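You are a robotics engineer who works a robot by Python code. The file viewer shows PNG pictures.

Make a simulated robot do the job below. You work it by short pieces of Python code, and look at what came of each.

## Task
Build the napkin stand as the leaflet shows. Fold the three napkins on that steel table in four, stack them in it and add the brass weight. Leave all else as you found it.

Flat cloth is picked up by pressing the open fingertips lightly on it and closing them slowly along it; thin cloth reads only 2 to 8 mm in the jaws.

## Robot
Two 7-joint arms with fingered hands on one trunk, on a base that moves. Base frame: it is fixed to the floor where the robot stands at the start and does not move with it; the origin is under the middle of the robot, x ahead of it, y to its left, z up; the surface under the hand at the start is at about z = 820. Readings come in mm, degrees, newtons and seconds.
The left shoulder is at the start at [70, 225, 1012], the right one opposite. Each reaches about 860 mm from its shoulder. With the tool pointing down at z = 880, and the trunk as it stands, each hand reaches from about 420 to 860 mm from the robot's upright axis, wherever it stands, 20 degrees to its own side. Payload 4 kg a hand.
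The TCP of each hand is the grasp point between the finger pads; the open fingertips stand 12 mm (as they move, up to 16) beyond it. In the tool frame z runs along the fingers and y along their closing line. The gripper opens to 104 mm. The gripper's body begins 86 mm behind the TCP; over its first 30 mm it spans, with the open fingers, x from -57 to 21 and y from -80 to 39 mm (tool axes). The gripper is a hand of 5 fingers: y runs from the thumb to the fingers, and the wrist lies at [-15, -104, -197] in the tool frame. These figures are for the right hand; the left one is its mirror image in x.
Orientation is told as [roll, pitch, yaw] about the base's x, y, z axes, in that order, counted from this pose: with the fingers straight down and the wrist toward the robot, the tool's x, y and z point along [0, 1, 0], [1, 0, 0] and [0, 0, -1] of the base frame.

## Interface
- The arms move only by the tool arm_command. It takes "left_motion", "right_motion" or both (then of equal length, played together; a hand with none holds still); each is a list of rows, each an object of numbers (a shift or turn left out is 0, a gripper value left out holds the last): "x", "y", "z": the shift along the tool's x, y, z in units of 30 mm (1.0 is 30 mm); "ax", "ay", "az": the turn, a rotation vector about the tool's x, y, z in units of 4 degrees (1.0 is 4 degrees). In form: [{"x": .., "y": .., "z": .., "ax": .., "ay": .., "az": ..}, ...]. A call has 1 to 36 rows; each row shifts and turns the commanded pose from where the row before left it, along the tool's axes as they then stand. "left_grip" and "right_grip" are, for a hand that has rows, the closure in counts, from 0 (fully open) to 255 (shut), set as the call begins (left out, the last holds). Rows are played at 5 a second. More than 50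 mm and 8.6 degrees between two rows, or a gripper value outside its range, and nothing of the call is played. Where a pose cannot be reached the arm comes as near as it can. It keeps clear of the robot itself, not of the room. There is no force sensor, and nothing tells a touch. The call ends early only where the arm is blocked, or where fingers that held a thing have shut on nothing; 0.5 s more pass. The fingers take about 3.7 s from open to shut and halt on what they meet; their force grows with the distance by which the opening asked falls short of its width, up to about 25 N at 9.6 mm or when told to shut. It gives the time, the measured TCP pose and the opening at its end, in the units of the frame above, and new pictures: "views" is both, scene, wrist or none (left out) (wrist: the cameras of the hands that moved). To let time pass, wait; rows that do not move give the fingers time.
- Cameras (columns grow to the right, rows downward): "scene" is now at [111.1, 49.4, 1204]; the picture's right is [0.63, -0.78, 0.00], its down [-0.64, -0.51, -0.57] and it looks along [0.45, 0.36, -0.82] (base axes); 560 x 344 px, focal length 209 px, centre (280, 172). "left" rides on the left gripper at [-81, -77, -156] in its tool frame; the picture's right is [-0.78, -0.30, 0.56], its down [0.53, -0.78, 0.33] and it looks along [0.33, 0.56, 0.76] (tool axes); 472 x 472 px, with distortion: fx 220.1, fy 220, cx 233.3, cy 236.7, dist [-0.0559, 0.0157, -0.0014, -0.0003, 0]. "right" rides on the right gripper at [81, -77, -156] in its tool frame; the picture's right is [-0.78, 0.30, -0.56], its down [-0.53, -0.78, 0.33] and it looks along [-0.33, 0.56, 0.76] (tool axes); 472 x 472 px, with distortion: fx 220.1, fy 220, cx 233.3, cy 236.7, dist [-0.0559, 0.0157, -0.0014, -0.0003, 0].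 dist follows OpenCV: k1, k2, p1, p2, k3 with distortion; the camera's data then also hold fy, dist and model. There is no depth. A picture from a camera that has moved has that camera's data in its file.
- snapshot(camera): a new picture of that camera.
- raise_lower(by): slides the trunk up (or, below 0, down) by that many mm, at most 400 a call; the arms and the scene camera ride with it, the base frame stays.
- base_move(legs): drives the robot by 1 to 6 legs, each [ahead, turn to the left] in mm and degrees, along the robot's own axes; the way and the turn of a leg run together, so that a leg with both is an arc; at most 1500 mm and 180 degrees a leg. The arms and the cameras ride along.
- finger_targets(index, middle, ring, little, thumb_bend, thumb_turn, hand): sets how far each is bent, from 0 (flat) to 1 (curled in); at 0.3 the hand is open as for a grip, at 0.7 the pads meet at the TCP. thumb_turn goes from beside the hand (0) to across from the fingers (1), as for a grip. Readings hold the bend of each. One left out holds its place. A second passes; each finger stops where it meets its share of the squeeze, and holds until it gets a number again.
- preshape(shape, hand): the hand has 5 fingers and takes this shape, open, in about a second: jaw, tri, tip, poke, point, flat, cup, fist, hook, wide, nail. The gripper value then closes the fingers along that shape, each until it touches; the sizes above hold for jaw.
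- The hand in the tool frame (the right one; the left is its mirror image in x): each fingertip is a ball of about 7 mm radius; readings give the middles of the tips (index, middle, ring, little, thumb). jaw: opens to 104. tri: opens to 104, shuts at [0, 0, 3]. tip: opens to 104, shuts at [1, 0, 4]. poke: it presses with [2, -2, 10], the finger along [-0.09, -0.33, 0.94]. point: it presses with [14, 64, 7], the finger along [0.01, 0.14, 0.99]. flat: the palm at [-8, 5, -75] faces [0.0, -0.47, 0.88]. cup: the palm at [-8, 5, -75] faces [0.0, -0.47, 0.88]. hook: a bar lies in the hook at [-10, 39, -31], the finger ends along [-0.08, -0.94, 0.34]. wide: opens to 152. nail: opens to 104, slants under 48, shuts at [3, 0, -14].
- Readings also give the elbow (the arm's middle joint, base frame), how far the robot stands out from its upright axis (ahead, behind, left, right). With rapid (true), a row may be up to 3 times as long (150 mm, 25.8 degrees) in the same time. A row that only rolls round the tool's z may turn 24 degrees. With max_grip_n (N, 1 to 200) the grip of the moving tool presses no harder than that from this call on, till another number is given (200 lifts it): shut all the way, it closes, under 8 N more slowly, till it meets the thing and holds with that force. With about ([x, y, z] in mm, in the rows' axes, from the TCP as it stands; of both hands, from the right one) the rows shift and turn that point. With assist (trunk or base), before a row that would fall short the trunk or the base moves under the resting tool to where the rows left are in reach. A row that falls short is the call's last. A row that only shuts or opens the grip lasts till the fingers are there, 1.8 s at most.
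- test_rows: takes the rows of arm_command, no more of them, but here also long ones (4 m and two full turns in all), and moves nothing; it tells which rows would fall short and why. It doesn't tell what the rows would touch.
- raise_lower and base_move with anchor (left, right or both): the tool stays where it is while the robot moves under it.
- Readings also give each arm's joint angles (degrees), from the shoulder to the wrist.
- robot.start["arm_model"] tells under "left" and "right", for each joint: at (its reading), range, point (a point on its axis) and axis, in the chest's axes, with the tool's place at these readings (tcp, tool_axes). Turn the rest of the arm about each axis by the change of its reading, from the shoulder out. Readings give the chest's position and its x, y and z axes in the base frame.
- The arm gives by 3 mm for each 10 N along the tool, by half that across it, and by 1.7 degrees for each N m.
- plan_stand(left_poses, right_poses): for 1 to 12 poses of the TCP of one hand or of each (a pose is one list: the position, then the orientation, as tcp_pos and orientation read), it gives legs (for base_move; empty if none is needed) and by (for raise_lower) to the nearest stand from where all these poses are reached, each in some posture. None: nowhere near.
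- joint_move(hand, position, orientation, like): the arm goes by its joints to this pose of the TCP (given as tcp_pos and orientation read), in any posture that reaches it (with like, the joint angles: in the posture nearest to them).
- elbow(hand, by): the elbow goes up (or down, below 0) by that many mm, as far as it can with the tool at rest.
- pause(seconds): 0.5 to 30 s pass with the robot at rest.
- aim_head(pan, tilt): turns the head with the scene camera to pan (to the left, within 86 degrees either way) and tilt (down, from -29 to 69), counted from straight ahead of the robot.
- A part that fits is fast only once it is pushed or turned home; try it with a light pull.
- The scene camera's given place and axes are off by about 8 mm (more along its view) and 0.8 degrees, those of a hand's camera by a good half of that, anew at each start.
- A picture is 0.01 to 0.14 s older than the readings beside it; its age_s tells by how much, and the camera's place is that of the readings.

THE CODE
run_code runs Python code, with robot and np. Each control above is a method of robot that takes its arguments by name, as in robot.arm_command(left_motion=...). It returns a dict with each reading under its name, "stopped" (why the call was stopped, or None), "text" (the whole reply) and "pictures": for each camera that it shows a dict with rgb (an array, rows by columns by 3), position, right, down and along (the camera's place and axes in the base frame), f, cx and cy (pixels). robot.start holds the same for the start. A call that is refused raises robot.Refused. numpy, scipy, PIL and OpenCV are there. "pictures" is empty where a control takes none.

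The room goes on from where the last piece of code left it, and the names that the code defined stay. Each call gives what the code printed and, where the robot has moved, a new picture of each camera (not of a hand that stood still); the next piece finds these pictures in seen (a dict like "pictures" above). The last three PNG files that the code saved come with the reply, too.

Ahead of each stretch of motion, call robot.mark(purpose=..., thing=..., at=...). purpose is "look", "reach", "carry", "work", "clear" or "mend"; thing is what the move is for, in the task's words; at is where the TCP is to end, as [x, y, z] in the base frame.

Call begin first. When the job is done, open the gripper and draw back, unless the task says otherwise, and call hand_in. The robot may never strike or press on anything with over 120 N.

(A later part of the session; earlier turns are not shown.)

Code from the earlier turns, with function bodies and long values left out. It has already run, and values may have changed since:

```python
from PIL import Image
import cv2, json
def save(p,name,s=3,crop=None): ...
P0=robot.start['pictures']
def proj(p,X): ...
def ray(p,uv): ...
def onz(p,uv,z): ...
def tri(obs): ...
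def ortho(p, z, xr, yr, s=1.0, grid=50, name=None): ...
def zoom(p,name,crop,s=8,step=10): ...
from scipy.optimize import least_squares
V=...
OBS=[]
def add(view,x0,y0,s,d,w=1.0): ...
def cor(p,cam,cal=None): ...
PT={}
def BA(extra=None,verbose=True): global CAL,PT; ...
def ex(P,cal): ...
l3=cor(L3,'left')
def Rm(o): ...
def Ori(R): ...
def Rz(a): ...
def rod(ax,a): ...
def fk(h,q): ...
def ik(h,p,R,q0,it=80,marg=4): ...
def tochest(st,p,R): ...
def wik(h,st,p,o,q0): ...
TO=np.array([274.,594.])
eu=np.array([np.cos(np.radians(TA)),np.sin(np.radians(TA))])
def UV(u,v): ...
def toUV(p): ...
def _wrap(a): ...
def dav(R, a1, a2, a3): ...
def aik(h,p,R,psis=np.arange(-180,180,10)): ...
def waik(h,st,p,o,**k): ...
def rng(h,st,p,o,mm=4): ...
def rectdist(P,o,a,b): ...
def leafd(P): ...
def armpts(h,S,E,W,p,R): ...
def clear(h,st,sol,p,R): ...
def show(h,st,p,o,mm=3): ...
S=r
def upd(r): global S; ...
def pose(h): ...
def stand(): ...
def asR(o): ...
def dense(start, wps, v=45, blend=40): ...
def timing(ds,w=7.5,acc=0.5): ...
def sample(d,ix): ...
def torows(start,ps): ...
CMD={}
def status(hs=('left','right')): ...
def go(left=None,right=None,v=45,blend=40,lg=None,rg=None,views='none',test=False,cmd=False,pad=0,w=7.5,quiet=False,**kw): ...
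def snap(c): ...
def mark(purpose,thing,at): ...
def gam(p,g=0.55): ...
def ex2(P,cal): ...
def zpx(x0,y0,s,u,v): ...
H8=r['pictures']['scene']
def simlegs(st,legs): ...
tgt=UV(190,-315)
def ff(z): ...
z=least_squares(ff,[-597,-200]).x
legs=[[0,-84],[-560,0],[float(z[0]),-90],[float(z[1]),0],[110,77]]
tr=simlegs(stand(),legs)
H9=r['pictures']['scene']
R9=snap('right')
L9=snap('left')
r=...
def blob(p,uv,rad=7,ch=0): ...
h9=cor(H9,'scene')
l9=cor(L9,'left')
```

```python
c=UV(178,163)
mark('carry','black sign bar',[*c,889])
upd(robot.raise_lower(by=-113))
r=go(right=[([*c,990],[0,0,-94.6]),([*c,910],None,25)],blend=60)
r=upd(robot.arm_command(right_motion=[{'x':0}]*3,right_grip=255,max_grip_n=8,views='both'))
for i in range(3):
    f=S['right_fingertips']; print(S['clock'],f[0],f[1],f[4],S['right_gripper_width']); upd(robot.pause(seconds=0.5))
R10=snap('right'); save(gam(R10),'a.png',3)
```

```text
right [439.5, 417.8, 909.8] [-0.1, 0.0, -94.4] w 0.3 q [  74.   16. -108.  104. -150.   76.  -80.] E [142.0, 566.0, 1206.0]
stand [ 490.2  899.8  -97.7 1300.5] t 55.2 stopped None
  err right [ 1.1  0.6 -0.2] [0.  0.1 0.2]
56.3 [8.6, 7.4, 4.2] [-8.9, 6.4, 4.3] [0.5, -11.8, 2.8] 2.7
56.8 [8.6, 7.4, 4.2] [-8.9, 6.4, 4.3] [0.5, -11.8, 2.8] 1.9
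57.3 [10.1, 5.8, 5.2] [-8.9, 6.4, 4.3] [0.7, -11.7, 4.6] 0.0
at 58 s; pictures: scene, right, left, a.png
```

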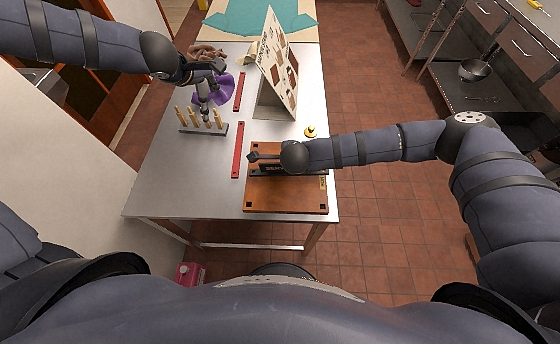

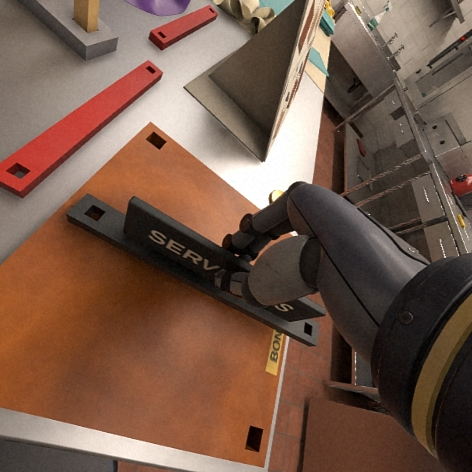

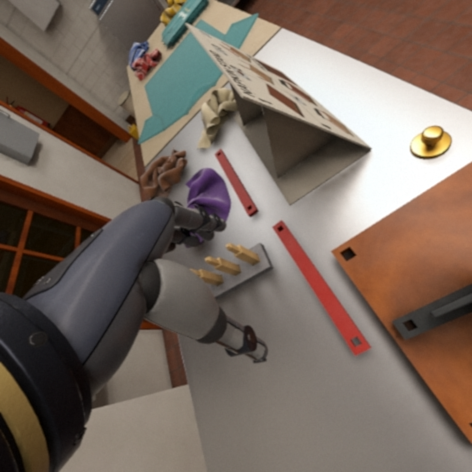

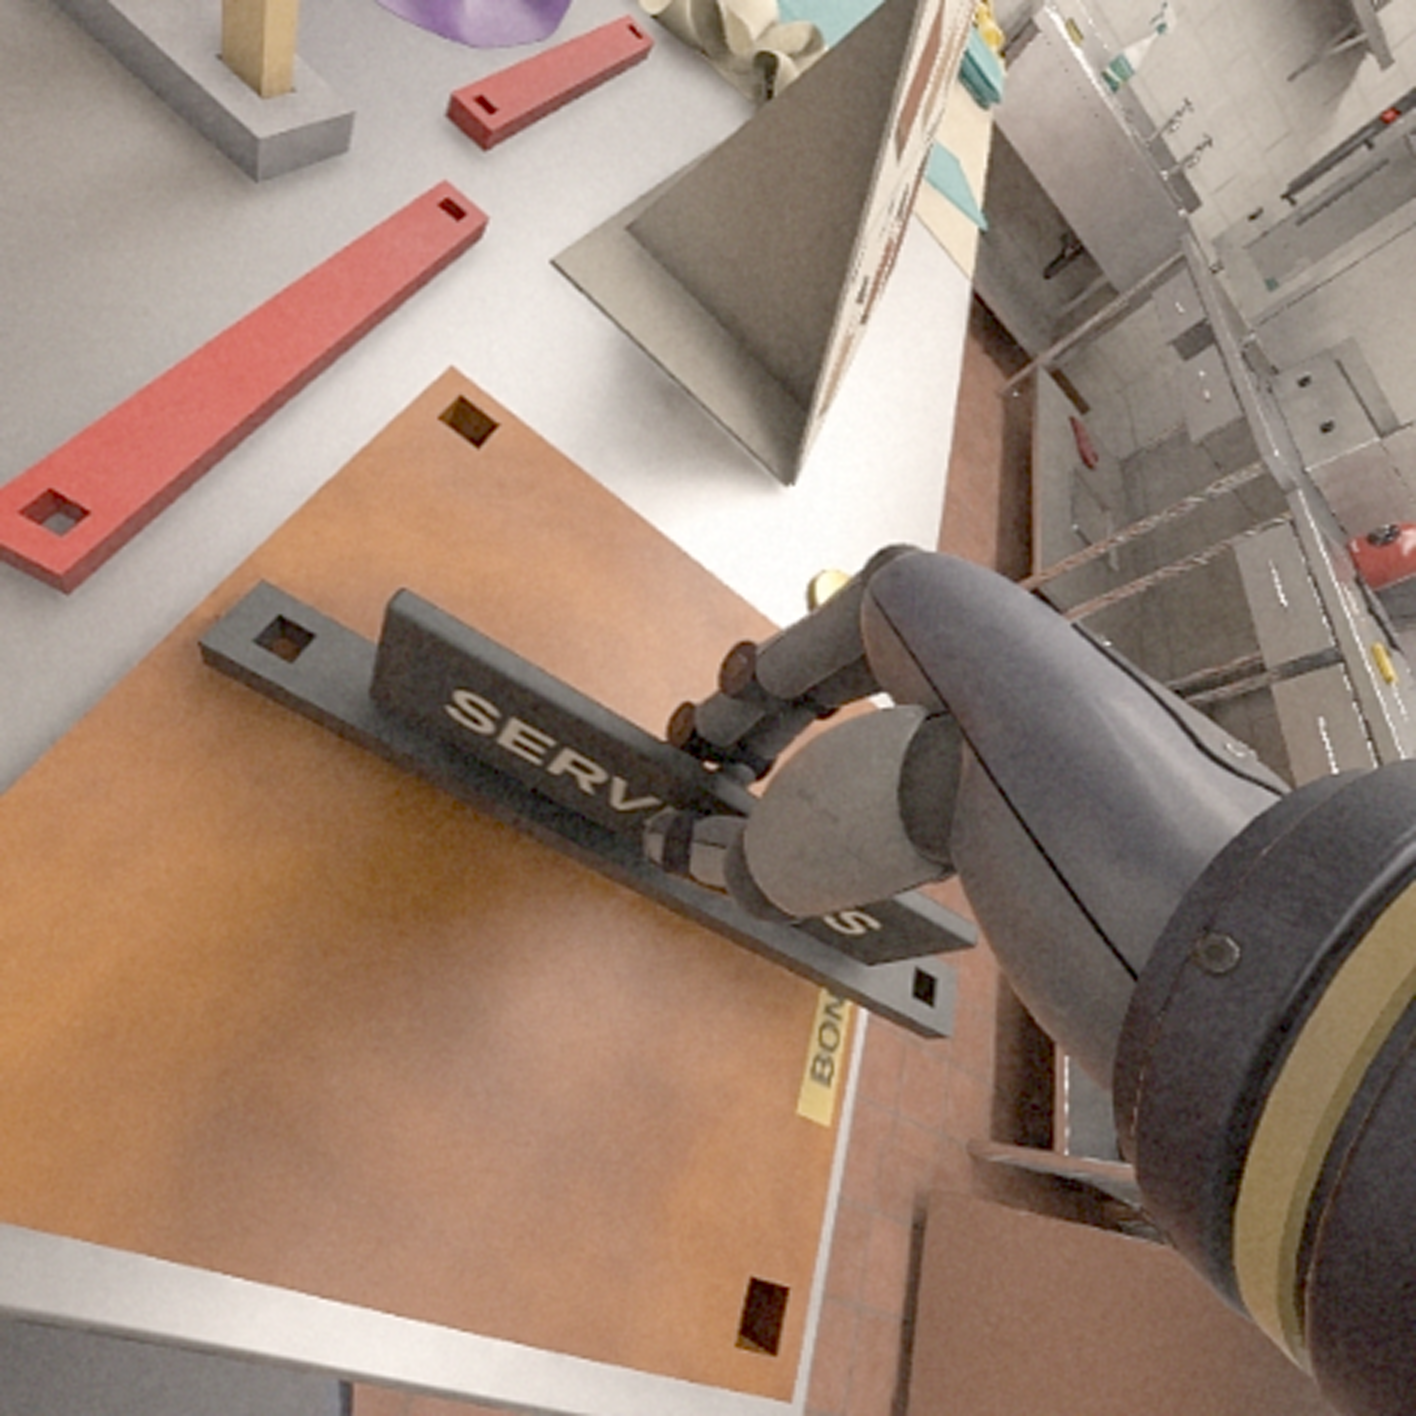

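```python
def camat(h,p,R):
    # camera dict for a hand pose
    p0=P0[h]; tp=np.array(robot.start[h+'_tcp_pos']); tR=Rm(robot.start[h+'_orientation']); q=dict(p0)
    q['position']=np.array(p)+R@(tR.T@(p0['position']-tp))
    for k in ('right','down','along'): q[k]=R@(tR.T@p0[k])
    return cor(q,h)
for (u,v,z,ry) in [(-180,150,980,45),(-200,200,960,60),(-170,100,1000,40),(-200,150,950,50)]:
    p=np.array([*UV(u,v),z]); R=Rm([0,0,-94.6+ry]); cm=camat('right',p,R)
    print(u,v,z,ry,proj(cm,[PT[k] for k in ['hFL','hFR','hBL','hBR']]).round().tolist(),rng('right',stand(),p,R))
mark('carry','black sign bar',[*c,887])
r=go(right=[([*c,887],[0,0,-94.6],10)],pad=1)
r=upd(robot.arm_command(right_motion=[{'x':0}]*2,right_grip=170,views='wrist')); status(['right'])
R11=r['pictures']['right']; V['R11']=(R11,'right')
```

```text
-180 150 980 45 [[38.0, 129.0], [205.0, 146.0], [1.0, -22.0], [169.0, 48.0]] d=436 psi (np.int64(-140), np.int64(160), 21)
-200 200 960 60 [[51.0, 85.0], [217.0, 145.0], [72.0, -24.0], [206.0, 58.0]] d=519 psi (np.int64(-140), np.int64(120), 20)
-170 100 1000 40 [[70.0, 152.0], [211.0, 151.0], [18.0, 9.0], [168.0, 56.0]] d=376 psi (np.int64(-140), np.int64(160), 20)
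-200 150 950 50 [[55.0, 94.0], [221.0, 133.0], [38.0, -44.0], [192.0, 40.0]] d=464 psi (np.int64(-140), np.int64(160), 23)
right [438.6, 418.0, 891.4] [0.0, -0.3, -94.5] w 0.0 q [  72.   16. -109.  102. -152.   74.  -79.] E [144.0, 569.0, 1196.0]
stand [ 490.3  901.6  -97.7 1300.6] t 58.8 stopped None
  err right [0.2 0.8 4.4] [-0.3  0.   0.1]
right [437.9, 417.4, 887.1] [-0.1, 0.0, -94.5] w 33.2 q [  72.   16. -109.  101. -152.   74.  -79.] E [144.0, 569.0, 1194.0]
stand [ 490.3  899.9  -97.7 1300.5] t 60.6 stopped None
at 61 s; pictures: scene, right
```

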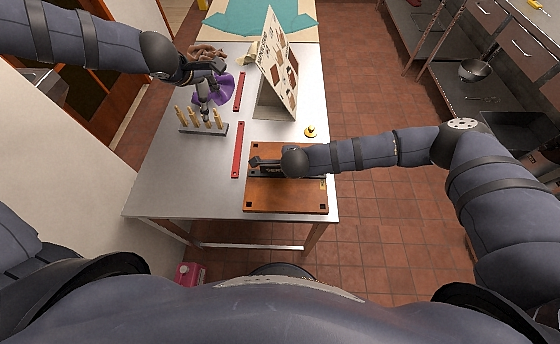

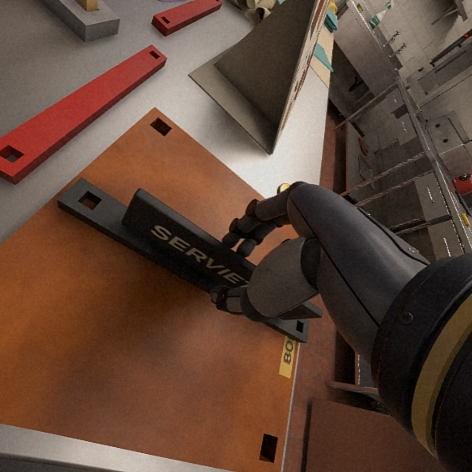

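```python
for (u,v,z,ry,pt) in [(-130,110,990,50,-25),(-130,130,980,55,-22)]:
    p=np.array([*UV(u,v),z]); R=Rm([0,pt,-94.6+ry]); cm=camat('right',p,R)
    print(u,v,z,ry,proj(cm,[PT[k] for k in ['hFL','hFR','hBL','hBR']]).round().tolist(),proj(cm,[PT[k]+[0,0,100] for k in ['hFL','hFR','hBL','hBR']]).round().tolist(),rng('right',stand(),p,R))
PARK=(np.array([*UV(-130,110),990]),[0,-25,-44.6])
mark('clear','black sign bar',PARK[0])
r=go(right=[([*c,965],[0,0,-94.6]),PARK],views='wrist',blend=30)
R12=r['pictures']['right']; V['R12']=(R12,'right')
show('left',stand(),[*PT['t4'][:2],1000],[0,0,-98.7])
```

```text
-130 110 990 50 [[61.0, 212.0], [199.0, 227.0], [43.0, 112.0], [161.0, 156.0]] [[86.0, 149.0], [228.0, 194.0], [59.0, 56.0], [181.0, 124.0]] d=402 psi (np.int64(-140), np.int64(170), 20)
-130 130 980 55 [[64.0, 197.0], [207.0, 224.0], [62.0, 102.0], [175.0, 151.0]] [[87.0, 132.0], [238.0, 190.0], [77.0, 46.0], [197.0, 119.0]] d=430 psi (np.int64(-140), np.int64(170), 20)
rows 11 TEST: right hand would fall short: row 10, 11 (row 10: joint 3, 5 at its end (1 is at the shoulder); short by 15.0 mm and 3.0 degrees; another posture of the arm reaches the last pose; with assist the robot looks for a place from which the rows are in reach)
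right fingertips at the last pose, as now bent (base frame): [[159.0, 486.0, 995.0], [146.0, 473.0, 995.0], [97.0, 499.0, 1036.0], [86.0, 494.0, 1041.0], [121.0, 511.0, 975.0]]
Traceback (most recent call last):
  File "code26", line 8, in <module>
    R12=r['pictures']['right']; V['R12']=(R12,'right')
        ~^^^^^^^^^^^^
TypeError: 'NoneType' object is not subscriptable
at 61 s; pictures: scene
```

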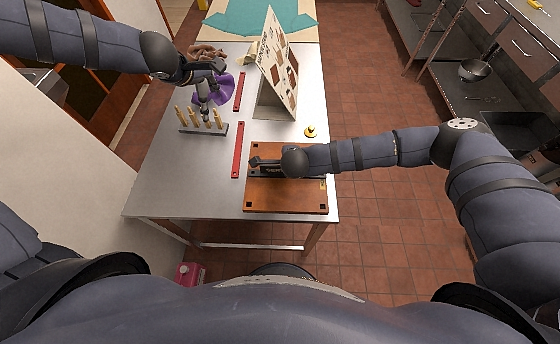

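```python
def sols(h,st,p,o,mm=3):
    out,d=waik(h,st,p,o); return [x for x in out if x[2]>mm and x[1][5]<0 and x[0]>-30 and x[1][1]<100],d
def show(h,st,p,o,mm=3):
    out,d=sols(h,st,p,o,mm); print(h,'st',np.round(st),'p',np.round(p),'d',round(d))
    for x in out: print('   ',x[0],x[1].round(),'mg',round(x[2]),'E',x[3].round(),'clr',clear(h,st,x,p,asR(o)))
def rng(h,st,p,o,mm=4):
    a,d=sols(h,st,p,o,mm); return 'd=%d psi %s'%(d,[int(min(x[0] for x in a)),int(max(x[0] for x in a)),len(a)] if a else None)
def like(h,p,o,psi):
    a,d=sols(h,stand(),p,o); x=min(a,key=lambda x:abs(x[0]-psi)); return [float(v) for v in x[1]]
def jm(h,p,o,psi):
    o=o if np.ndim(o)==1 else Ori(o)
    r=upd(robot.joint_move(hand=h,position=[float(x) for x in p],orientation=[float(x) for x in o],like=like(h,p,o,psi)))
    CMD[h]=(np.array(p,float),Rm(o)); status([h]); return r
show('right',stand(),*PARK)
mark('clear','black sign bar',PARK[0])
r=go(right=[([*c,960],[0,0,-94.6]),([*UV(90,150),1010],[0,0,-94.6])],blend=30)
jm('right',*PARK,40)
R12=snap('right'); V['R12']=(R12,'right')
show('left',stand(),[*PT['t4'][:2],1000],[0,0,-98.7])
```

```text
right st [ 490.  900.  -98. 1300.] p [136. 495. 990.] d 402
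    0 [   9.    7.   38.  110.   66. -105.  -62.] mg 10 E [196. 801. 981.] clr (440, 999, 813)
    10 [  5.  14.  32. 110.  72. -97. -59.] mg 18 E [165. 831. 985.] clr (440, 999, 813)
    20 [  0.  21.  27. 110.  78. -89. -57.] mg 26 E [132. 858. 995.] clr (440, 999, 813)
    30 [ -3.  28.  23. 110.  83. -81. -56.] mg 34 E [  99.  880. 1011.] clr (440, 999, 813)
    40 [ -6.  35.  18. 110.  88. -72. -55.] mg 34 E [  66.  898. 1034.] clr (440, 999, 813)
    50 [ -9.  43.  14. 110.  94. -64. -55.] mg 34 E [  35.  911. 1061.] clr (440, 999, 813)
    60 [-12.  50.  10. 110. 100. -56. -56.] mg 34 E [   6.  918. 1093.] clr (440, 999, 813)
    70 [-13.  58.   5. 110. 107. -48. -59.] mg 34 E [ -19.  919. 1129.] clr (440, 999, 813)
    80 [-14.  66.  -1. 110. 115. -40. -63.] mg 34 E [ -40.  914. 1167.] clr (440, 999, 813)
    90 [-12.  74.  -8. 110. 127. -33. -71.] mg 34 E [ -56.  904. 1206.] clr (440, 999, 813)
    100 [ -1.  82. -25. 110. 143. -27. -83.] mg 21 E [ -67.  888. 1245.] clr (440, 999, 813)
right [351.6, 437.7, 1009.5] [0.3, -0.1, -94.7] w 33.2 q [  85.   35. -104.  123. -140.   78.  -86.] E [47.0, 608.0, 1273.0]
stand [ 490.4  900.   -97.7 1300.5] t 62.1 stopped None
  err right [-0.1  0.4 -0.5] [-0.1 -0.3 -0.1]
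right [135.3, 494.9, 990.3] [-0.2, -24.8, -44.7] w 33.5 q [ -7.  36.  18. 110.  88. -72. -55.] E [63.0, 900.0, 1037.0]
stand [ 490.3  900.1  -97.7 1300.6] t 68.0 stopped None
left st [ 490.  900.  -98. 1301.] p [ 844.  154. 1000.] d 581
    -20 [ 53.  11.  33.  57.   1. -77. -35.] mg 34 E [ 742.  525. 1122.] clr (249, 234, 168)
    -10 [ 51.  15.  24.  57.   8. -77. -30.] mg 38 E [ 763.  533. 1116.] clr (249, 234, 168)
    0 [ 49.  20.  16.  57.  16. -76. -25.] mg 39 E [ 785.  540. 1114.] clr (249, 233, 168)
    10 [ 48.  24.   8.  57.  23. -74. -21.] mg 41 E [ 808.  547. 1116.] clr (249, 234, 168)
    20 [ 48.  29.  -1.  57.  31. -72. -16.] mg 43 E [ 830.  553. 1122.] clr (249, 234, 168)
    30 [ 49.  33. -10.  57.  38. -69. -12.] mg 46 E [ 851.  558. 1132.] clr (249, 234, 168)
    40 [ 50.  38. -20.  57.  45. -66.  -8.] mg 49 E [ 870.  561. 1145.] clr (249, 234, 168)
    50 [ 53.  42. -31.  57.  52. -62.  -4.] mg 53 E [ 887.  563. 1162.] clr (249, 234, 162)
    60 [ 56.  46. -42.  57.  59. -58.  -1.] mg 55 E [ 901.  564. 1181.] clr (249, 234, 148)
    70 [ 62.  49. -55.  57.  67. -54.   2.] mg 55 E [ 911.  563. 1202.] clr (249, 234, 138)
    80 [ 68.  51. -68.  57.  74. -49.   4.] mg 55 E [ 918.  561. 1224.] clr (249, 234, 131)
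    90 [ 75.  52. -83.  57.  82. -44.   5.] mg 55 E [ 921.  558. 1247.] clr (249, 234, 127)
    100 [ 83.  52. -98.  57.  90. -39.   6.] mg 49 E [ 921.  553. 1270.] clr (249, 234, 128)
    110 [  90.   51. -112.   57.   99.  -34.    5.] mg 35 E [ 916.  548. 1293.] clr (249, 234, 132)
    120 [  96.   49. -126.   57.  110.  -30.    3.] mg 21 E [ 908.  541. 1314.] clr (249, 234, 139)
    130 [ 101.   46. -138.   57.  123.  -25.   -2.] mg 9 E [ 896.  534. 1333.] clr (249, 234, 151)
at 68 s; pictures: scene, right
```

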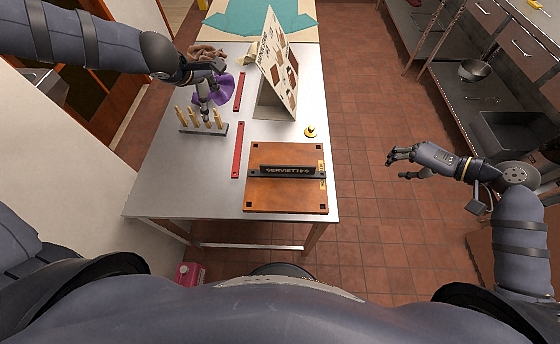

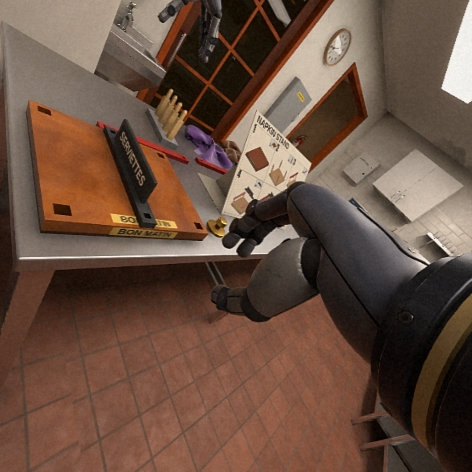

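```python
def simjm(h,q1,n=11):
    q0=np.array(S[h+'_joint angles']); st=stand(); Rb=Rz(st[2]); c0=np.array([st[0],st[1],st[3]])
    for t in np.linspace(0,1,n):
        p,R,pts,_=fk(h,q0+(np.array(q1)-q0)*t); p=Rb@p+c0; R=Rb@R; pts=pts@Rb.T+c0
        print(round(t,1),'tcp uv',toUV(p).round(),round(p[2]),'E uv',toUV(pts[3]).round(),round(pts[3][2]),clear(h,st,(0,0,0,pts[3],pts[5]),p,R))
simjm('left',like('left',[*PT['t4'][:2],1030],[0,0,-98.7],50))
h8=cor(H8,'scene')
print('dosing', toUV(tri([(h8,(1468/3,250/3)),(l3,(243/3,600/3))])[0]),tri([(h8,(1345/3,403/3)),(l3,(175/3,712/3))]),tri([(h8,(1403/3,405/3)),(l3,(238/3,650/3))]))
```

```text
0.0 tcp uv [400. 251.] 1088 E uv [620. -28.] 1445 (179, 322, 156)
0.1 tcp uv [517. 291.] 1149 E uv [661. -81.] 1448 (264, 378, 115)
0.2 tcp uv [630. 295.] 1193 E uv [ 695. -130.] 1431 (362, 417, 81)
0.3 tcp uv [726. 276.] 1208 E uv [ 720. -170.] 1398 (423, 430, 56)
0.4 tcp uv [797. 251.] 1192 E uv [ 735. -195.] 1353 (470, 415, -15)
0.5 tcp uv [835. 234.] 1153 E uv [ 740. -203.] 1301 (494, 378, -57)
0.6 tcp uv [840. 235.] 1102 E uv [ 735. -191.] 1250 (489, 330, -66)
0.7 tcp uv [813. 257.] 1054 E uv [ 719. -162.] 1207 (456, 285, -42)
0.8 tcp uv [760. 296.] 1022 E uv [ 694. -119.] 1178 (401, 254, 10)
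0.9 tcp uv [687. 344.] 1013 E uv [660. -68.] 1166 (330, 246, 86)
1.0 tcp uv [604. 393.] 1030 E uv [618. -16.] 1173 (258, 264, 157)
dosing [-127.02  439.15] (array([ 214.96,  248.99, 1598.18]), [array([ 4.01, -5.23]), array([-8.11, -4.55])]) (array([ -49.09,   -1.83, 1703.63]), [array([ 5.59, 23.35]), array([-6.91,  0.58])])
at 68 s; pictures: none, as the robot has not moved
```

```python
p1=[*UV(470,250),1060]
simjm('left',like('left',p1,[0,0,-98.7],50))
print(like('left',p1,[0,0,-98.7],50))
```

```text
0.0 tcp uv [400. 251.] 1088 E uv [620. -28.] 1445 (179, 322, 156)
0.1 tcp uv [489. 262.] 1121 E uv [659. -74.] 1444 (244, 353, 117)
0.2 tcp uv [565. 255.] 1142 E uv [ 692. -118.] 1427 (316, 372, 84)
0.3 tcp uv [624. 237.] 1146 E uv [ 716. -156.] 1398 (365, 375, 59)
0.4 tcp uv [662. 218.] 1135 E uv [ 733. -185.] 1357 (387, 365, 43)
0.5 tcp uv [678. 203.] 1114 E uv [ 740. -201.] 1310 (396, 345, 36)
0.6 tcp uv [671. 197.] 1088 E uv [ 738. -203.] 1259 (391, 320, 38)
0.7 tcp uv [643. 202.] 1064 E uv [ 726. -191.] 1211 (372, 298, 50)
0.8 tcp uv [598. 214.] 1049 E uv [ 705. -166.] 1168 (344, 283, 70)
0.9 tcp uv [538. 232.] 1047 E uv [ 676. -130.] 1136 (287, 281, 99)
1.0 tcp uv [470. 250.] 1060 E uv [640. -88.] 1117 (220, 262, 136)
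[32.6313079054888, 46.87156415420253, -19.851591645995143, 110.46628418982185, 41.82692805832201, -86.28194887620148, 27.461951419274044]
at 68 s; pictures: none, as the robot has not moved
```

```python
def onu(p,uv,u):
    d=ray(p,uv)[0]; t=(u-toUV(p['position'])[0])/(d[:2]@eu); X=p['position']+d*t; return toUV(X).round(),round(X[2])
print(onu(h8,(1468/3,250/3),838),onu(h8,(1403/3,405/3),838))
print(toUV(onz(h9,[(580/3,752/3),(560/3,800/3)],0)), toUV(onz(h8,[(1180/3,800/3),(1050/3,550/3)],0)))
```

```text
(array([ 838., -590.]), 1518) (array([ 838., -577.]), 1257)
[[837.61  43.03]
 [859.05 -64.99]] [[  812.7   -673.92]
 [  809.89 -2024.27]]
at 68 s; pictures: none, as the robot has not moved
```

```python
mark('reach','wooden post',[*PT['t4'][:2],897])
jm('left',p1,[0,0,-98.7],40)
L13=snap('left'); V['L13']=(L13,'left')
upd(robot.preshape(shape='tri',hand='left'))
r=go(left=[([*PT['t4'][:2],985],[0,0,-98.7])],lg=130,views='both',pad=1)
L14=r['pictures']['left']; V['L14']=(L14,'left'); print(S['left_fingertips'])
zoom(L14,'a.png',(160,150,472,420),5); zoom(L13,'b.png',(160,60,472,460),4); zoom(R11,'c.png',(0,0,290,472),3)
```

```text
left [722.9, 307.1, 1060.1] [-0.1, -0.2, -98.5] w 103.7 q [ 30.  40. -12. 111.  37. -91.  21.] E [889.0, 630.0, 1086.1]
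stand [ 490.3  900.1  -97.7 1300.7] t 72.4 stopped None
left [844.8, 154.1, 984.8] [0.2, 0.3, -98.6] w 50.5 q [ 48.  35. -15.  56.  41. -66. -10.] E [858.0, 561.0, 1133.0]
stand [ 490.2  899.8  -97.7 1300.7] t 75.4 stopped None
  err left [ 0.5  0.3 -0.2] [ 0.3 -0.2  0.1]
[[-8.6, 32.5, 4.2], [7.9, 32.2, 4.0], [25.0, -6.6, -54.3], [36.3, -7.8, -61.9], [0.4, -33.4, 3.4]]
at 75 s; pictures: scene, left, a.png, b.png, c.png
```

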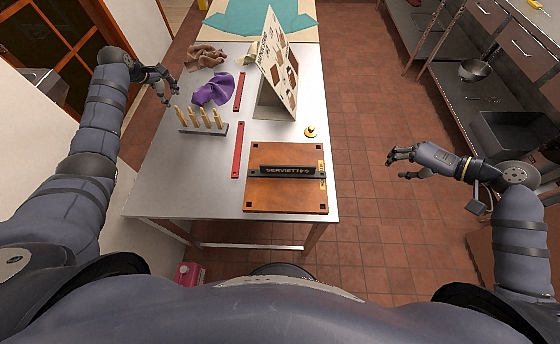

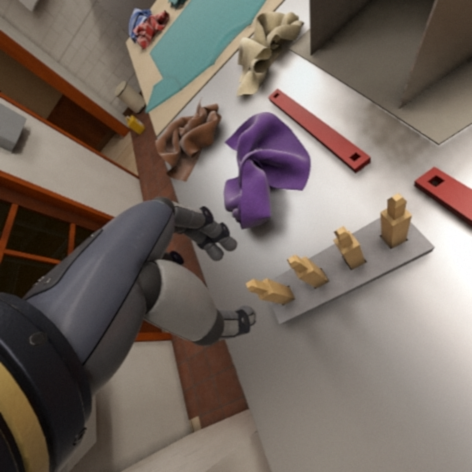

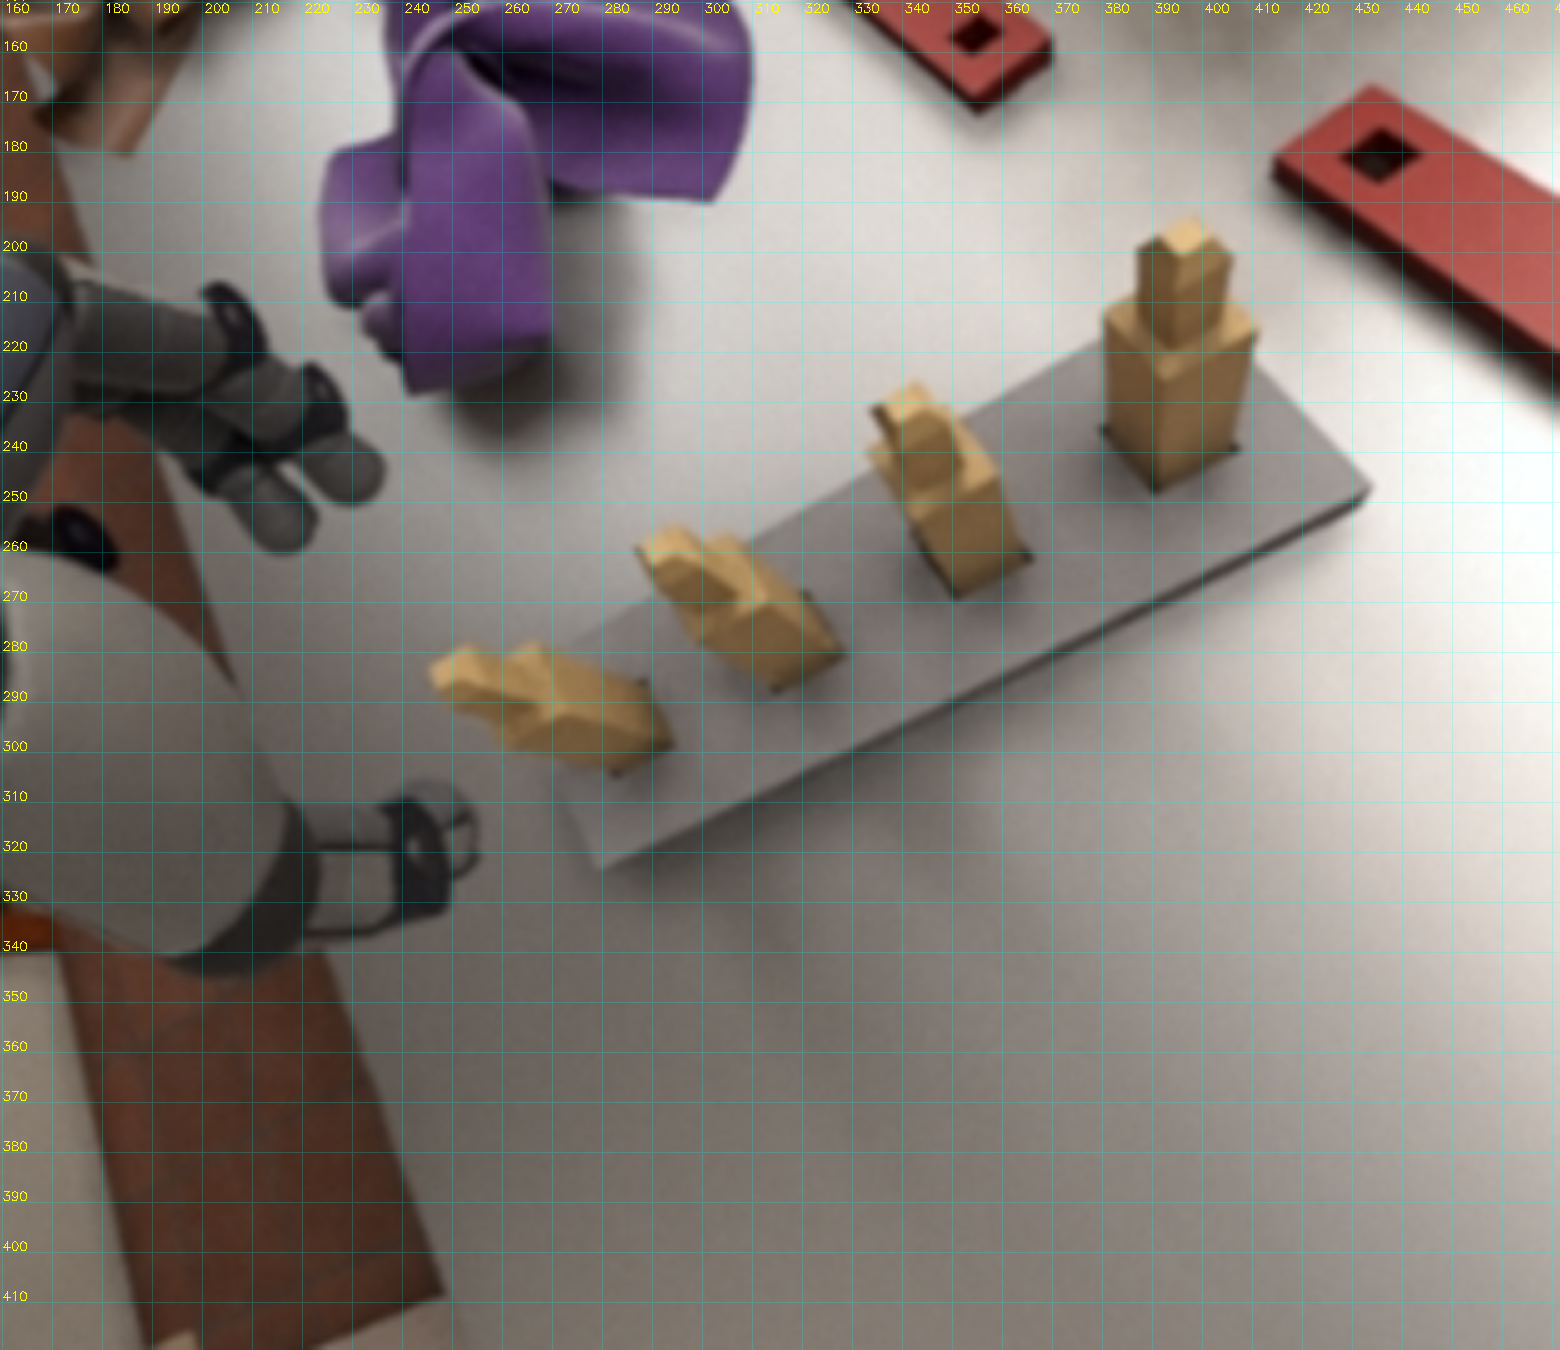

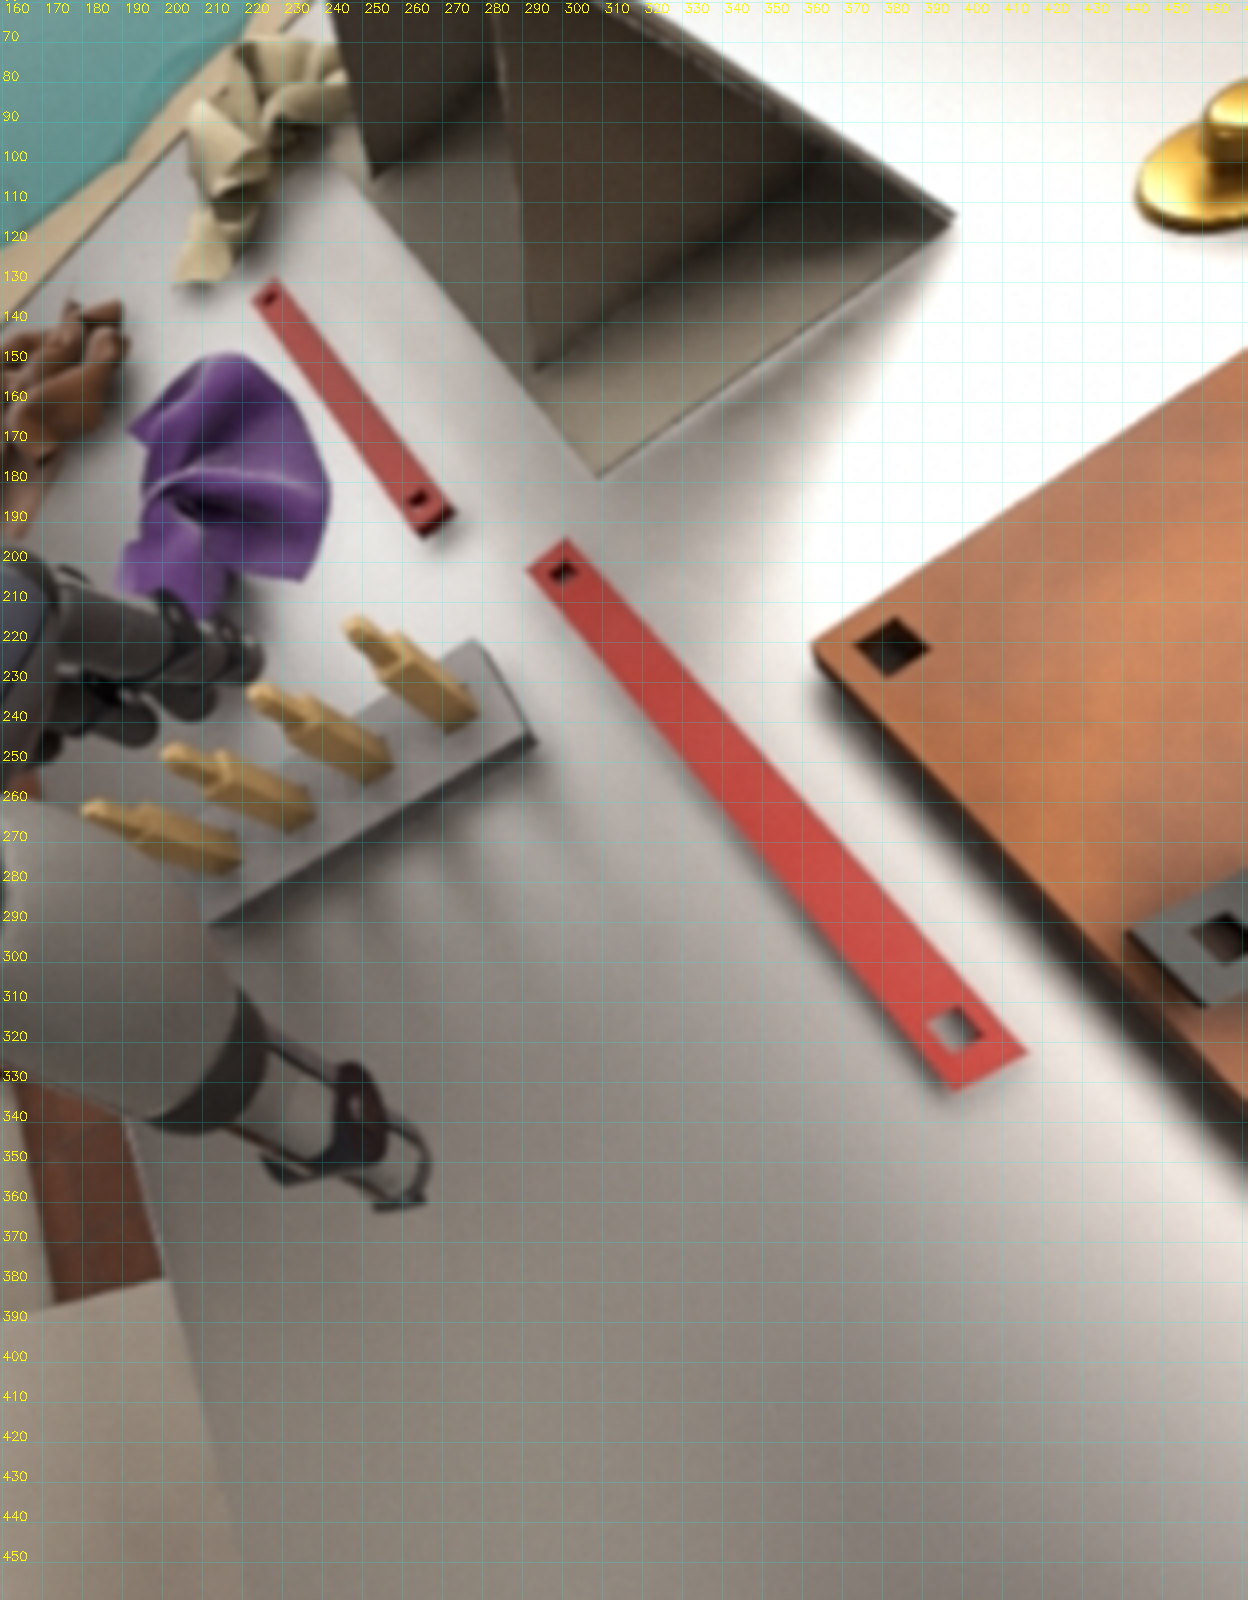

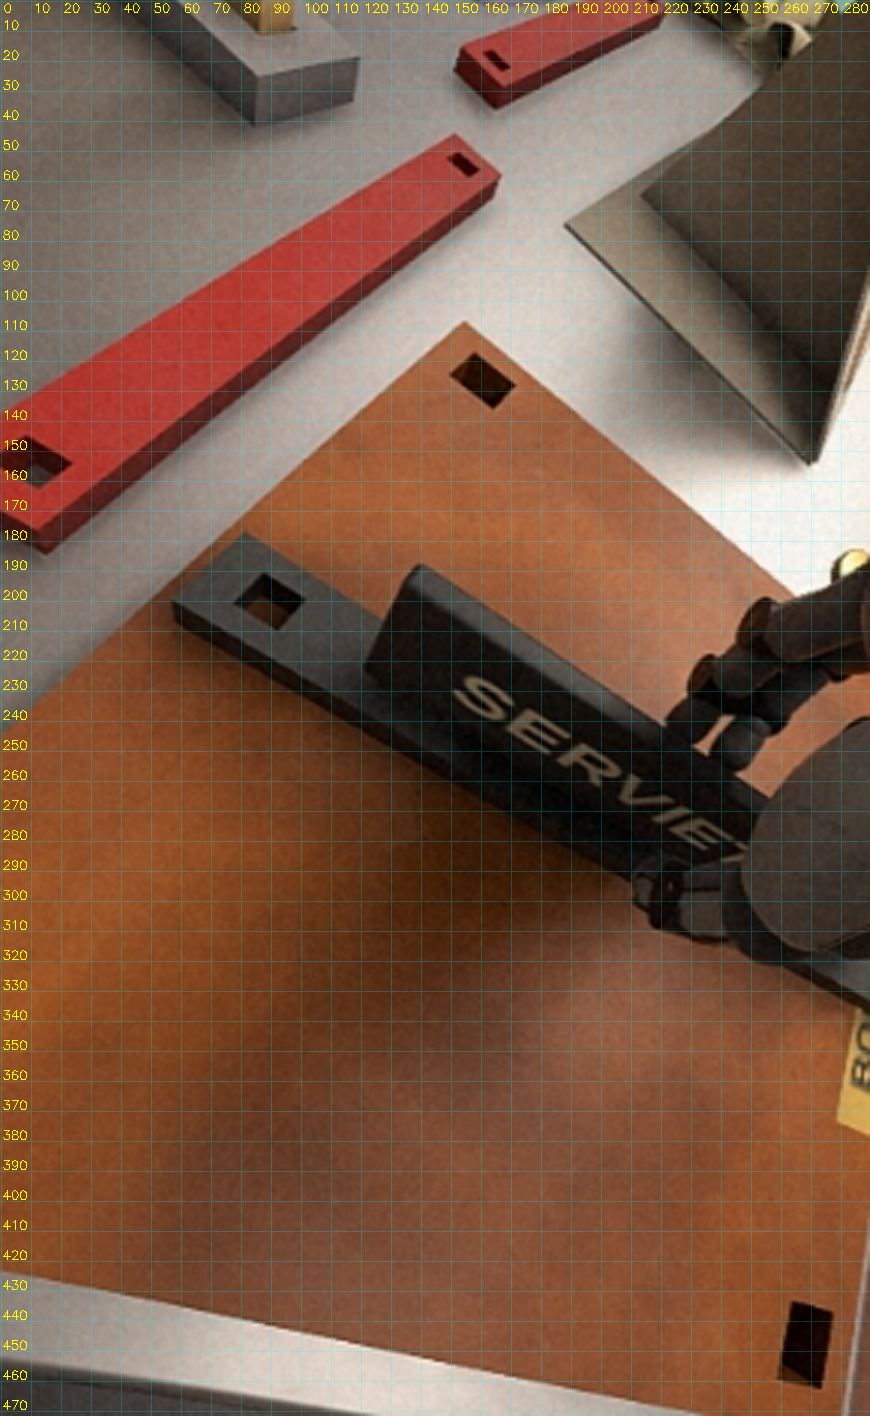

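```python
V['H9']=(H9,'scene'); V['L9']=(L9,'left')
add('L14',160,150,5,{'t1':(1187,234),'t2':(906,398),'t3':(672,542),'t4':(455,664),'r1R':(1380,155),'r2L':(976,36),'hoFL':(1373,486),'hoBL':(601,869),'r1a':(1272,154),'r1b':(1372,83)})
add('L13',160,60,4,{'t1':(355,625),'t2':(258,692),'t3':(173,751),'t4':(93,806),'r1R':(563,571),'r1L':(954,1028),'r2L':(417,498),'r2R':(269,297),'hBR':(892,647),'cBR':(809,641),'hoFL':(537,740),'hoFR':(473,638),'hoBL':(207,925),'r1a':(525,568),'r1b':(567,537),'r1c':(954,1092),'r1d':(1028,1052),'lfBL':(597,479)})
add('R11',0,0,3,{'hBR':(482,380),'cBR':(464,320),'hFL':(805,1344),'r1R':(463,164),'r1L':(35,461),'r1a':(454,133),'r1b':(501,175),'r2L':(497,60),'hoFL':(258,76),'hoFR':(360,57),'hoFLb':(254,126),'lfBL':(564,225)})
for vw,ks,rad in (('H9',['hFL','hFR','hBL','hBR'],5),('L9',['hBL','hBR'],12),('R12',['hFL','hBL'],12)):
    q=cor(*V[vw])
    for k in ks:
        uv=proj(q,PT[k])[0]; b=blob(V[vw][0],uv,rad if (vw,k)!=('R12','hBL') else 7); OBS.append((vw,k,b,1.0)); print(vw,k,uv,b)
add('H9',0,0,3,{'TFL':(995,692),'TBL':(421,675),'r1L':(720,562),'r1R':(735,421),'t1':(668,390),'t4':(562,380)},0.6)
add('L9',0,0,3,{'r1R':(891,732),'r1L':(1087,1015),'r2L':(808,674),'r2R':(716,520),'cBR':(1025,797),'cBL':(1369,1266),'wtop':(1270,519),'lTL':(835,456),'lTR':(642,196)},0.8)
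BA(ex2)
```

```text
H9 hFL [318.38 218.54] [317.01 216.91]
H9 hFR [315.   163.54] [313.73 162.36]
H9 hBL [253.37 216.45] [252.34 214.88]
H9 hBR [258.84 161.96] [257.82 160.84]
L9 hBL [460.58 401.29] [457.76 401.21]
L9 hBR [356.55 267.  ] [355.12 267.54]
R12 hFL [ 60.26 211.38] [ 61.81 209.39]
R12 hBL [ 42.83 111.08] [ 43.85 110.19]
scene [  0.26  -0.05   0.25  -0.43  -1.72 -15.66] sd [0.08 0.08 0.06 0.92 1.31 1.3 ]
left [-0.3   0.68  0.41  0.79 -3.02 -1.36] sd [0.08 0.08 0.08 1.07 0.85 1.28]
right [-0.16  0.62 -0.08 -1.31  8.6   0.19] sd [0.08 0.09 0.07 1.01 0.85 1.29]
H1 rms 0.42 [-0.01  0.05  0.02 -0.12 -0.04 -0.27] [('cFR', array([-0.7, -0.9])), ('sc3', array([1. , 0.7]))]
H2 rms 0.58 [ 0.08 -0.   -0.01 -0.03 -0.3   0.08] [('lBR', array([ 0.1, -1.1]))]
H3 rms 0.34 [ 0.02 -0.06 -0.05 -0.05  0.08  0.04] [('sc3', array([-0.5, -1.1]))]
H4 rms 0.35 [-0.02 -0.03  0.01 -0.05  0.11  0.2 ] [('sF', array([-1.4, -1. ]))]
H9 rms 0.43 [-0.06  0.02  0.02  0.09  0.16 -0.16] [('t1', array([-1.2, -1. ]))]
L0 rms 0.31 [-0.03  0.01  0.02 -0.16  0.23 -0.11] [('t1', array([-0.9,  0.6])), ('r1d', array([-1.2,  0.1]))]
L13 rms 0.61 [-0.02  0.04  0.03  0.06 -0.19 -0.11] [('r2L', array([0.7, 0.7])), ('hoFL', array([-2.4, -2. ]))]
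L14 rms 0.17 [-0.01  0.05  0.03  0.49  0.1  -0.27] []
L3 rms 0.37 [0.02 0.01 0.03 0.16 0.02 0.17] [('t1', array([-0.7, -1.2]))]
L9 rms 0.48 [ 0.03 -0.08 -0.09 -0.53 -0.28  0.31] [('wtop', array([-0. , -1.8]))]
R0 rms 0.26 [-0.07  0.    0.02  0.16  0.25  0.2 ] []
R11 rms 0.24 [ 0.03 -0.02 -0.04 -0.11  0.01 -0.47] []
R12 rms 0.12 [-0.03 -0.01 -0.01 -0.15  0.09 -0.05] []
R3 rms 0.38 [ 0.01  0.06  0.03  0.03 -0.04  0.11] [('cBR', array([-0.2, -1.4]))]
R5 rms 0.27 [ 0.04  0.   -0.01  0.02 -0.14  0.17] []
S0 rms 0.3 [-0.01  0.02  0.01  0.16 -0.05  0.04] []
TBL [1007.55  528.87  817.72] [1.63 1.15 1.87]
TBR [ 914.6  -535.15  818.17] [3.4  2.61 1.92]
TFL [275.75 590.72 817.83] [0.75 0.98 1.86]
cBL [593.05 543.23 846.39] [0.89 0.77 1.57]
cBR [568.84 259.9  846.25] [0.47 0.47 1.56]
cFL [309.98 566.31 846.45] [0.72 0.88 1.57]
cFR [286.3  282.89 846.22] [0.72 0.82 1.58]
cFRb [287.68 286.85 818.22] [0.91 1.18 1.92]
hBL [571.73 525.26 846.47] [0.71 0.64 1.57]
hBR [551.03 281.99 846.5 ] [0.45 0.46 1.56]
hFL [328.42 545.89 846.44] [0.59 0.6  1.53]
hFR [307.8  303.03 846.44] [0.64 0.69 1.57]
hoBL [875.68 176.95 838.75] [1.04 0.86 2.09]
hoBR [861.47 117.65 841.47] [3.73 0.98 4.08]
hoFL [678.37 207.49 838.36] [0.51 0.52 1.63]
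hoFLb [678.93 207.82 819.07] [0.67 0.67 1.69]
hoFR [669.37 148.14 838.17] [0.64 0.66 1.69]
lBL [379.75 138.8  822.3 ] [0.52 0.53 1.97]
lBR [ 321.5  -276.93  822.74] [0.72 0.75 1.89]
lTL [ 529.48  117.97 1083.92] [0.56 0.44 1.62]
lTR [ 470.5  -297.65 1085.3 ] [0.94 1.04 1.79]
labBL [326.97 483.84 846.42] [0.65 0.72 1.57]
labBR [316.84 363.74 846.34] [0.55 0.6  1.57]
labFL [309.19 486.45 846.33] [0.64 0.73 1.57]
labFR [298.94 364.64 846.37] [0.56 0.6  1.57]
lfBL [570.07 112.38 819.96] [0.61 0.82 1.8 ]
r1L [628.89 393.94 831.76] [0.51 0.5  1.6 ]
r1R [616.06 150.38 831.8 ] [0.49 0.49 1.59]
r1a [628.14 133.49 831.54] [0.52 0.53 1.6 ]
r1b [602.23 135.33 831.58] [0.51 0.54 1.6 ]
r1c [642.87 409.19 831.58] [0.69 0.62 1.61]
r1d [616.95 410.01 831.61] [0.68 0.64 1.61]
r2L [643.69  50.03 831.81] [0.56 0.62 1.6 ]
r2R [ 622.69 -190.68  836.6 ] [1.07 2.32 2.81]
sB [ 489.53 -456.64  831.89] [0.79 0.86 1.71]
sF [ 246.39 -444.75  831.68] [0.99 0.94 1.7 ]
sc1 [ 505.1  -443.59  831.75] [0.81 0.85 1.73]
sc2 [ 504.89 -470.76  831.77] [0.83 0.91 1.72]
sc3 [ 234.45 -434.38  831.96] [1.01 0.96 1.69]
t1 [697.2  174.09 943.16] [0.53 0.49 1.6 ]
t2 [746.58 166.4  943.31] [0.58 0.56 1.61]
t3 [794.43 159.49 943.33] [0.64 0.6  1.62]
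t4 [844.12 150.88 943.24] [0.72 0.64 1.62]
wtop [323.63 207.5  852.45] [0.76 0.79 2.11]
at 75 s; pictures: none, as the robot has not moved
```

```python
l14=cor(L14,'left'); r11=cor(R11,'right'); l13=cor(L13,'left')
b=onz(l14,[zpx(160,150,5,*x) for x in [(1104,432),(1157,490),(1238,448)]],838.4); print(b,np.linalg.norm(np.diff(b,axis=0),axis=1),(b[0]+b[2])/2)
for z in (905,910,915):
    b=onz(l14,[zpx(160,150,5,*x) for x in [(1102,316),(1168,378),(1260,330)]],z); print(z,b.round(1).tolist(),np.linalg.norm(np.diff(b,axis=0),axis=1),(b[0]+b[2])/2)
b=onz(r11,[zpx(0,0,3,*x) for x in [(791,1301),(833,1312),(821,1389),(778,1379)]],846.4); print(b,np.linalg.norm(np.diff(b,axis=0),axis=1))
b=onz(l13,[zpx(160,60,4,*x) for x in [(958,1005),(984,1034),(952,1052),(925,1024)]],831.8); print(b,np.linalg.norm(np.diff(b,axis=0),axis=1))
def boxedges(x0,x1,y0,y1,z0,z1):
    C=np.array([[x,y,z] for z in (z0,z1) for x,y in ((x0,y0),(x1,y0),(x1,y1),(x0,y1))],float)
    return [(C[i],C[(i+1)%4]) for i in range(4)]+[(C[4+i],C[4+(i+1)%4]) for i in range(4)]+[(C[i],C[i+4]) for i in range(4)]
def overlay(p,edges,name,crop,s=8,g=0.8,col=(0,255,0),pts=None):
    x0,y0,x1,y1=crop; im=cv2.resize(gam(p,g)[y0:y1,x0:x1],None,fx=s,fy=s,interpolation=cv2.INTER_CUBIC); ov=im.copy()
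    for a,b in edges:
        uv=(proj(p,np.linspace(a,b,6))-[x0,y0]+0.5)*s-0.5
        cv2.polylines(ov,[np.round(uv*16).astype(np.int32)],False,col,1,cv2.LINE_AA,4)
    if pts is not None:
        for q in (proj(p,pts)-[x0,y0]+0.5)*s-0.5: cv2.circle(ov,(int(q[0]),int(q[1])),4,(255,0,0),1,cv2.LINE_AA)
    im=cv2.addWeighted(im,0.3,ov,0.7,0)
    if name: Image.fromarray(im).save(name)
    return im
def xf(edges,p,R): return [(R@a+p,R@b+p) for a,b in edges]
PW=9.0
def postE(): return boxedges(-PW,PW,-PW,PW,-105,-32)+boxedges(-5.5,5.5,-5.5,5.5,-32,-6)+boxedges(-3,3,-3,3,0,0)
E=[]
for k in ['t1','t2','t3','t4']: E+=xf(postE(),PT[k],Rz(-8.9))
overlay(l14,E,'a.png',(235,185,420,315),8)
overlay(cor(P0['left'],'left'),E,'b.png',(295,0,385,100),12)
```

```text
[[706.93 163.16 838.4 ]
 [708.94 181.16 838.4 ]
 [690.27 184.34 838.4 ]] [18.11 18.94] [698.6  173.75 838.4 ]
905 [[705.1, 162.6, 905.0], [706.5, 179.7, 905.0], [689.9, 183.0, 905.0]] [17.17 16.85] [697.53 172.79 905.  ]
910 [[706.6, 164.3, 910.0], [707.9, 181.0, 910.0], [691.7, 184.2, 910.0]] [16.8 16.5] [699.11 174.25 910.  ]
915 [[708.0, 166.0, 915.0], [709.3, 182.4, 915.0], [693.4, 185.4, 915.0]] [16.44 16.14] [700.7  175.71 915.  ]
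[[336.61 535.77 846.4 ]
 [317.98 537.14 846.4 ]
 [319.64 555.95 846.4 ]
 [337.69 554.34 846.4 ]] [18.68 18.88 18.12]
[[623.19 388.53 831.8 ]
 [623.56 399.54 831.8 ]
 [635.22 398.99 831.8 ]
 [635.56 387.94 831.8 ]] [11.01 11.67 11.05]
at 75 s; pictures: a.png, b.png
```

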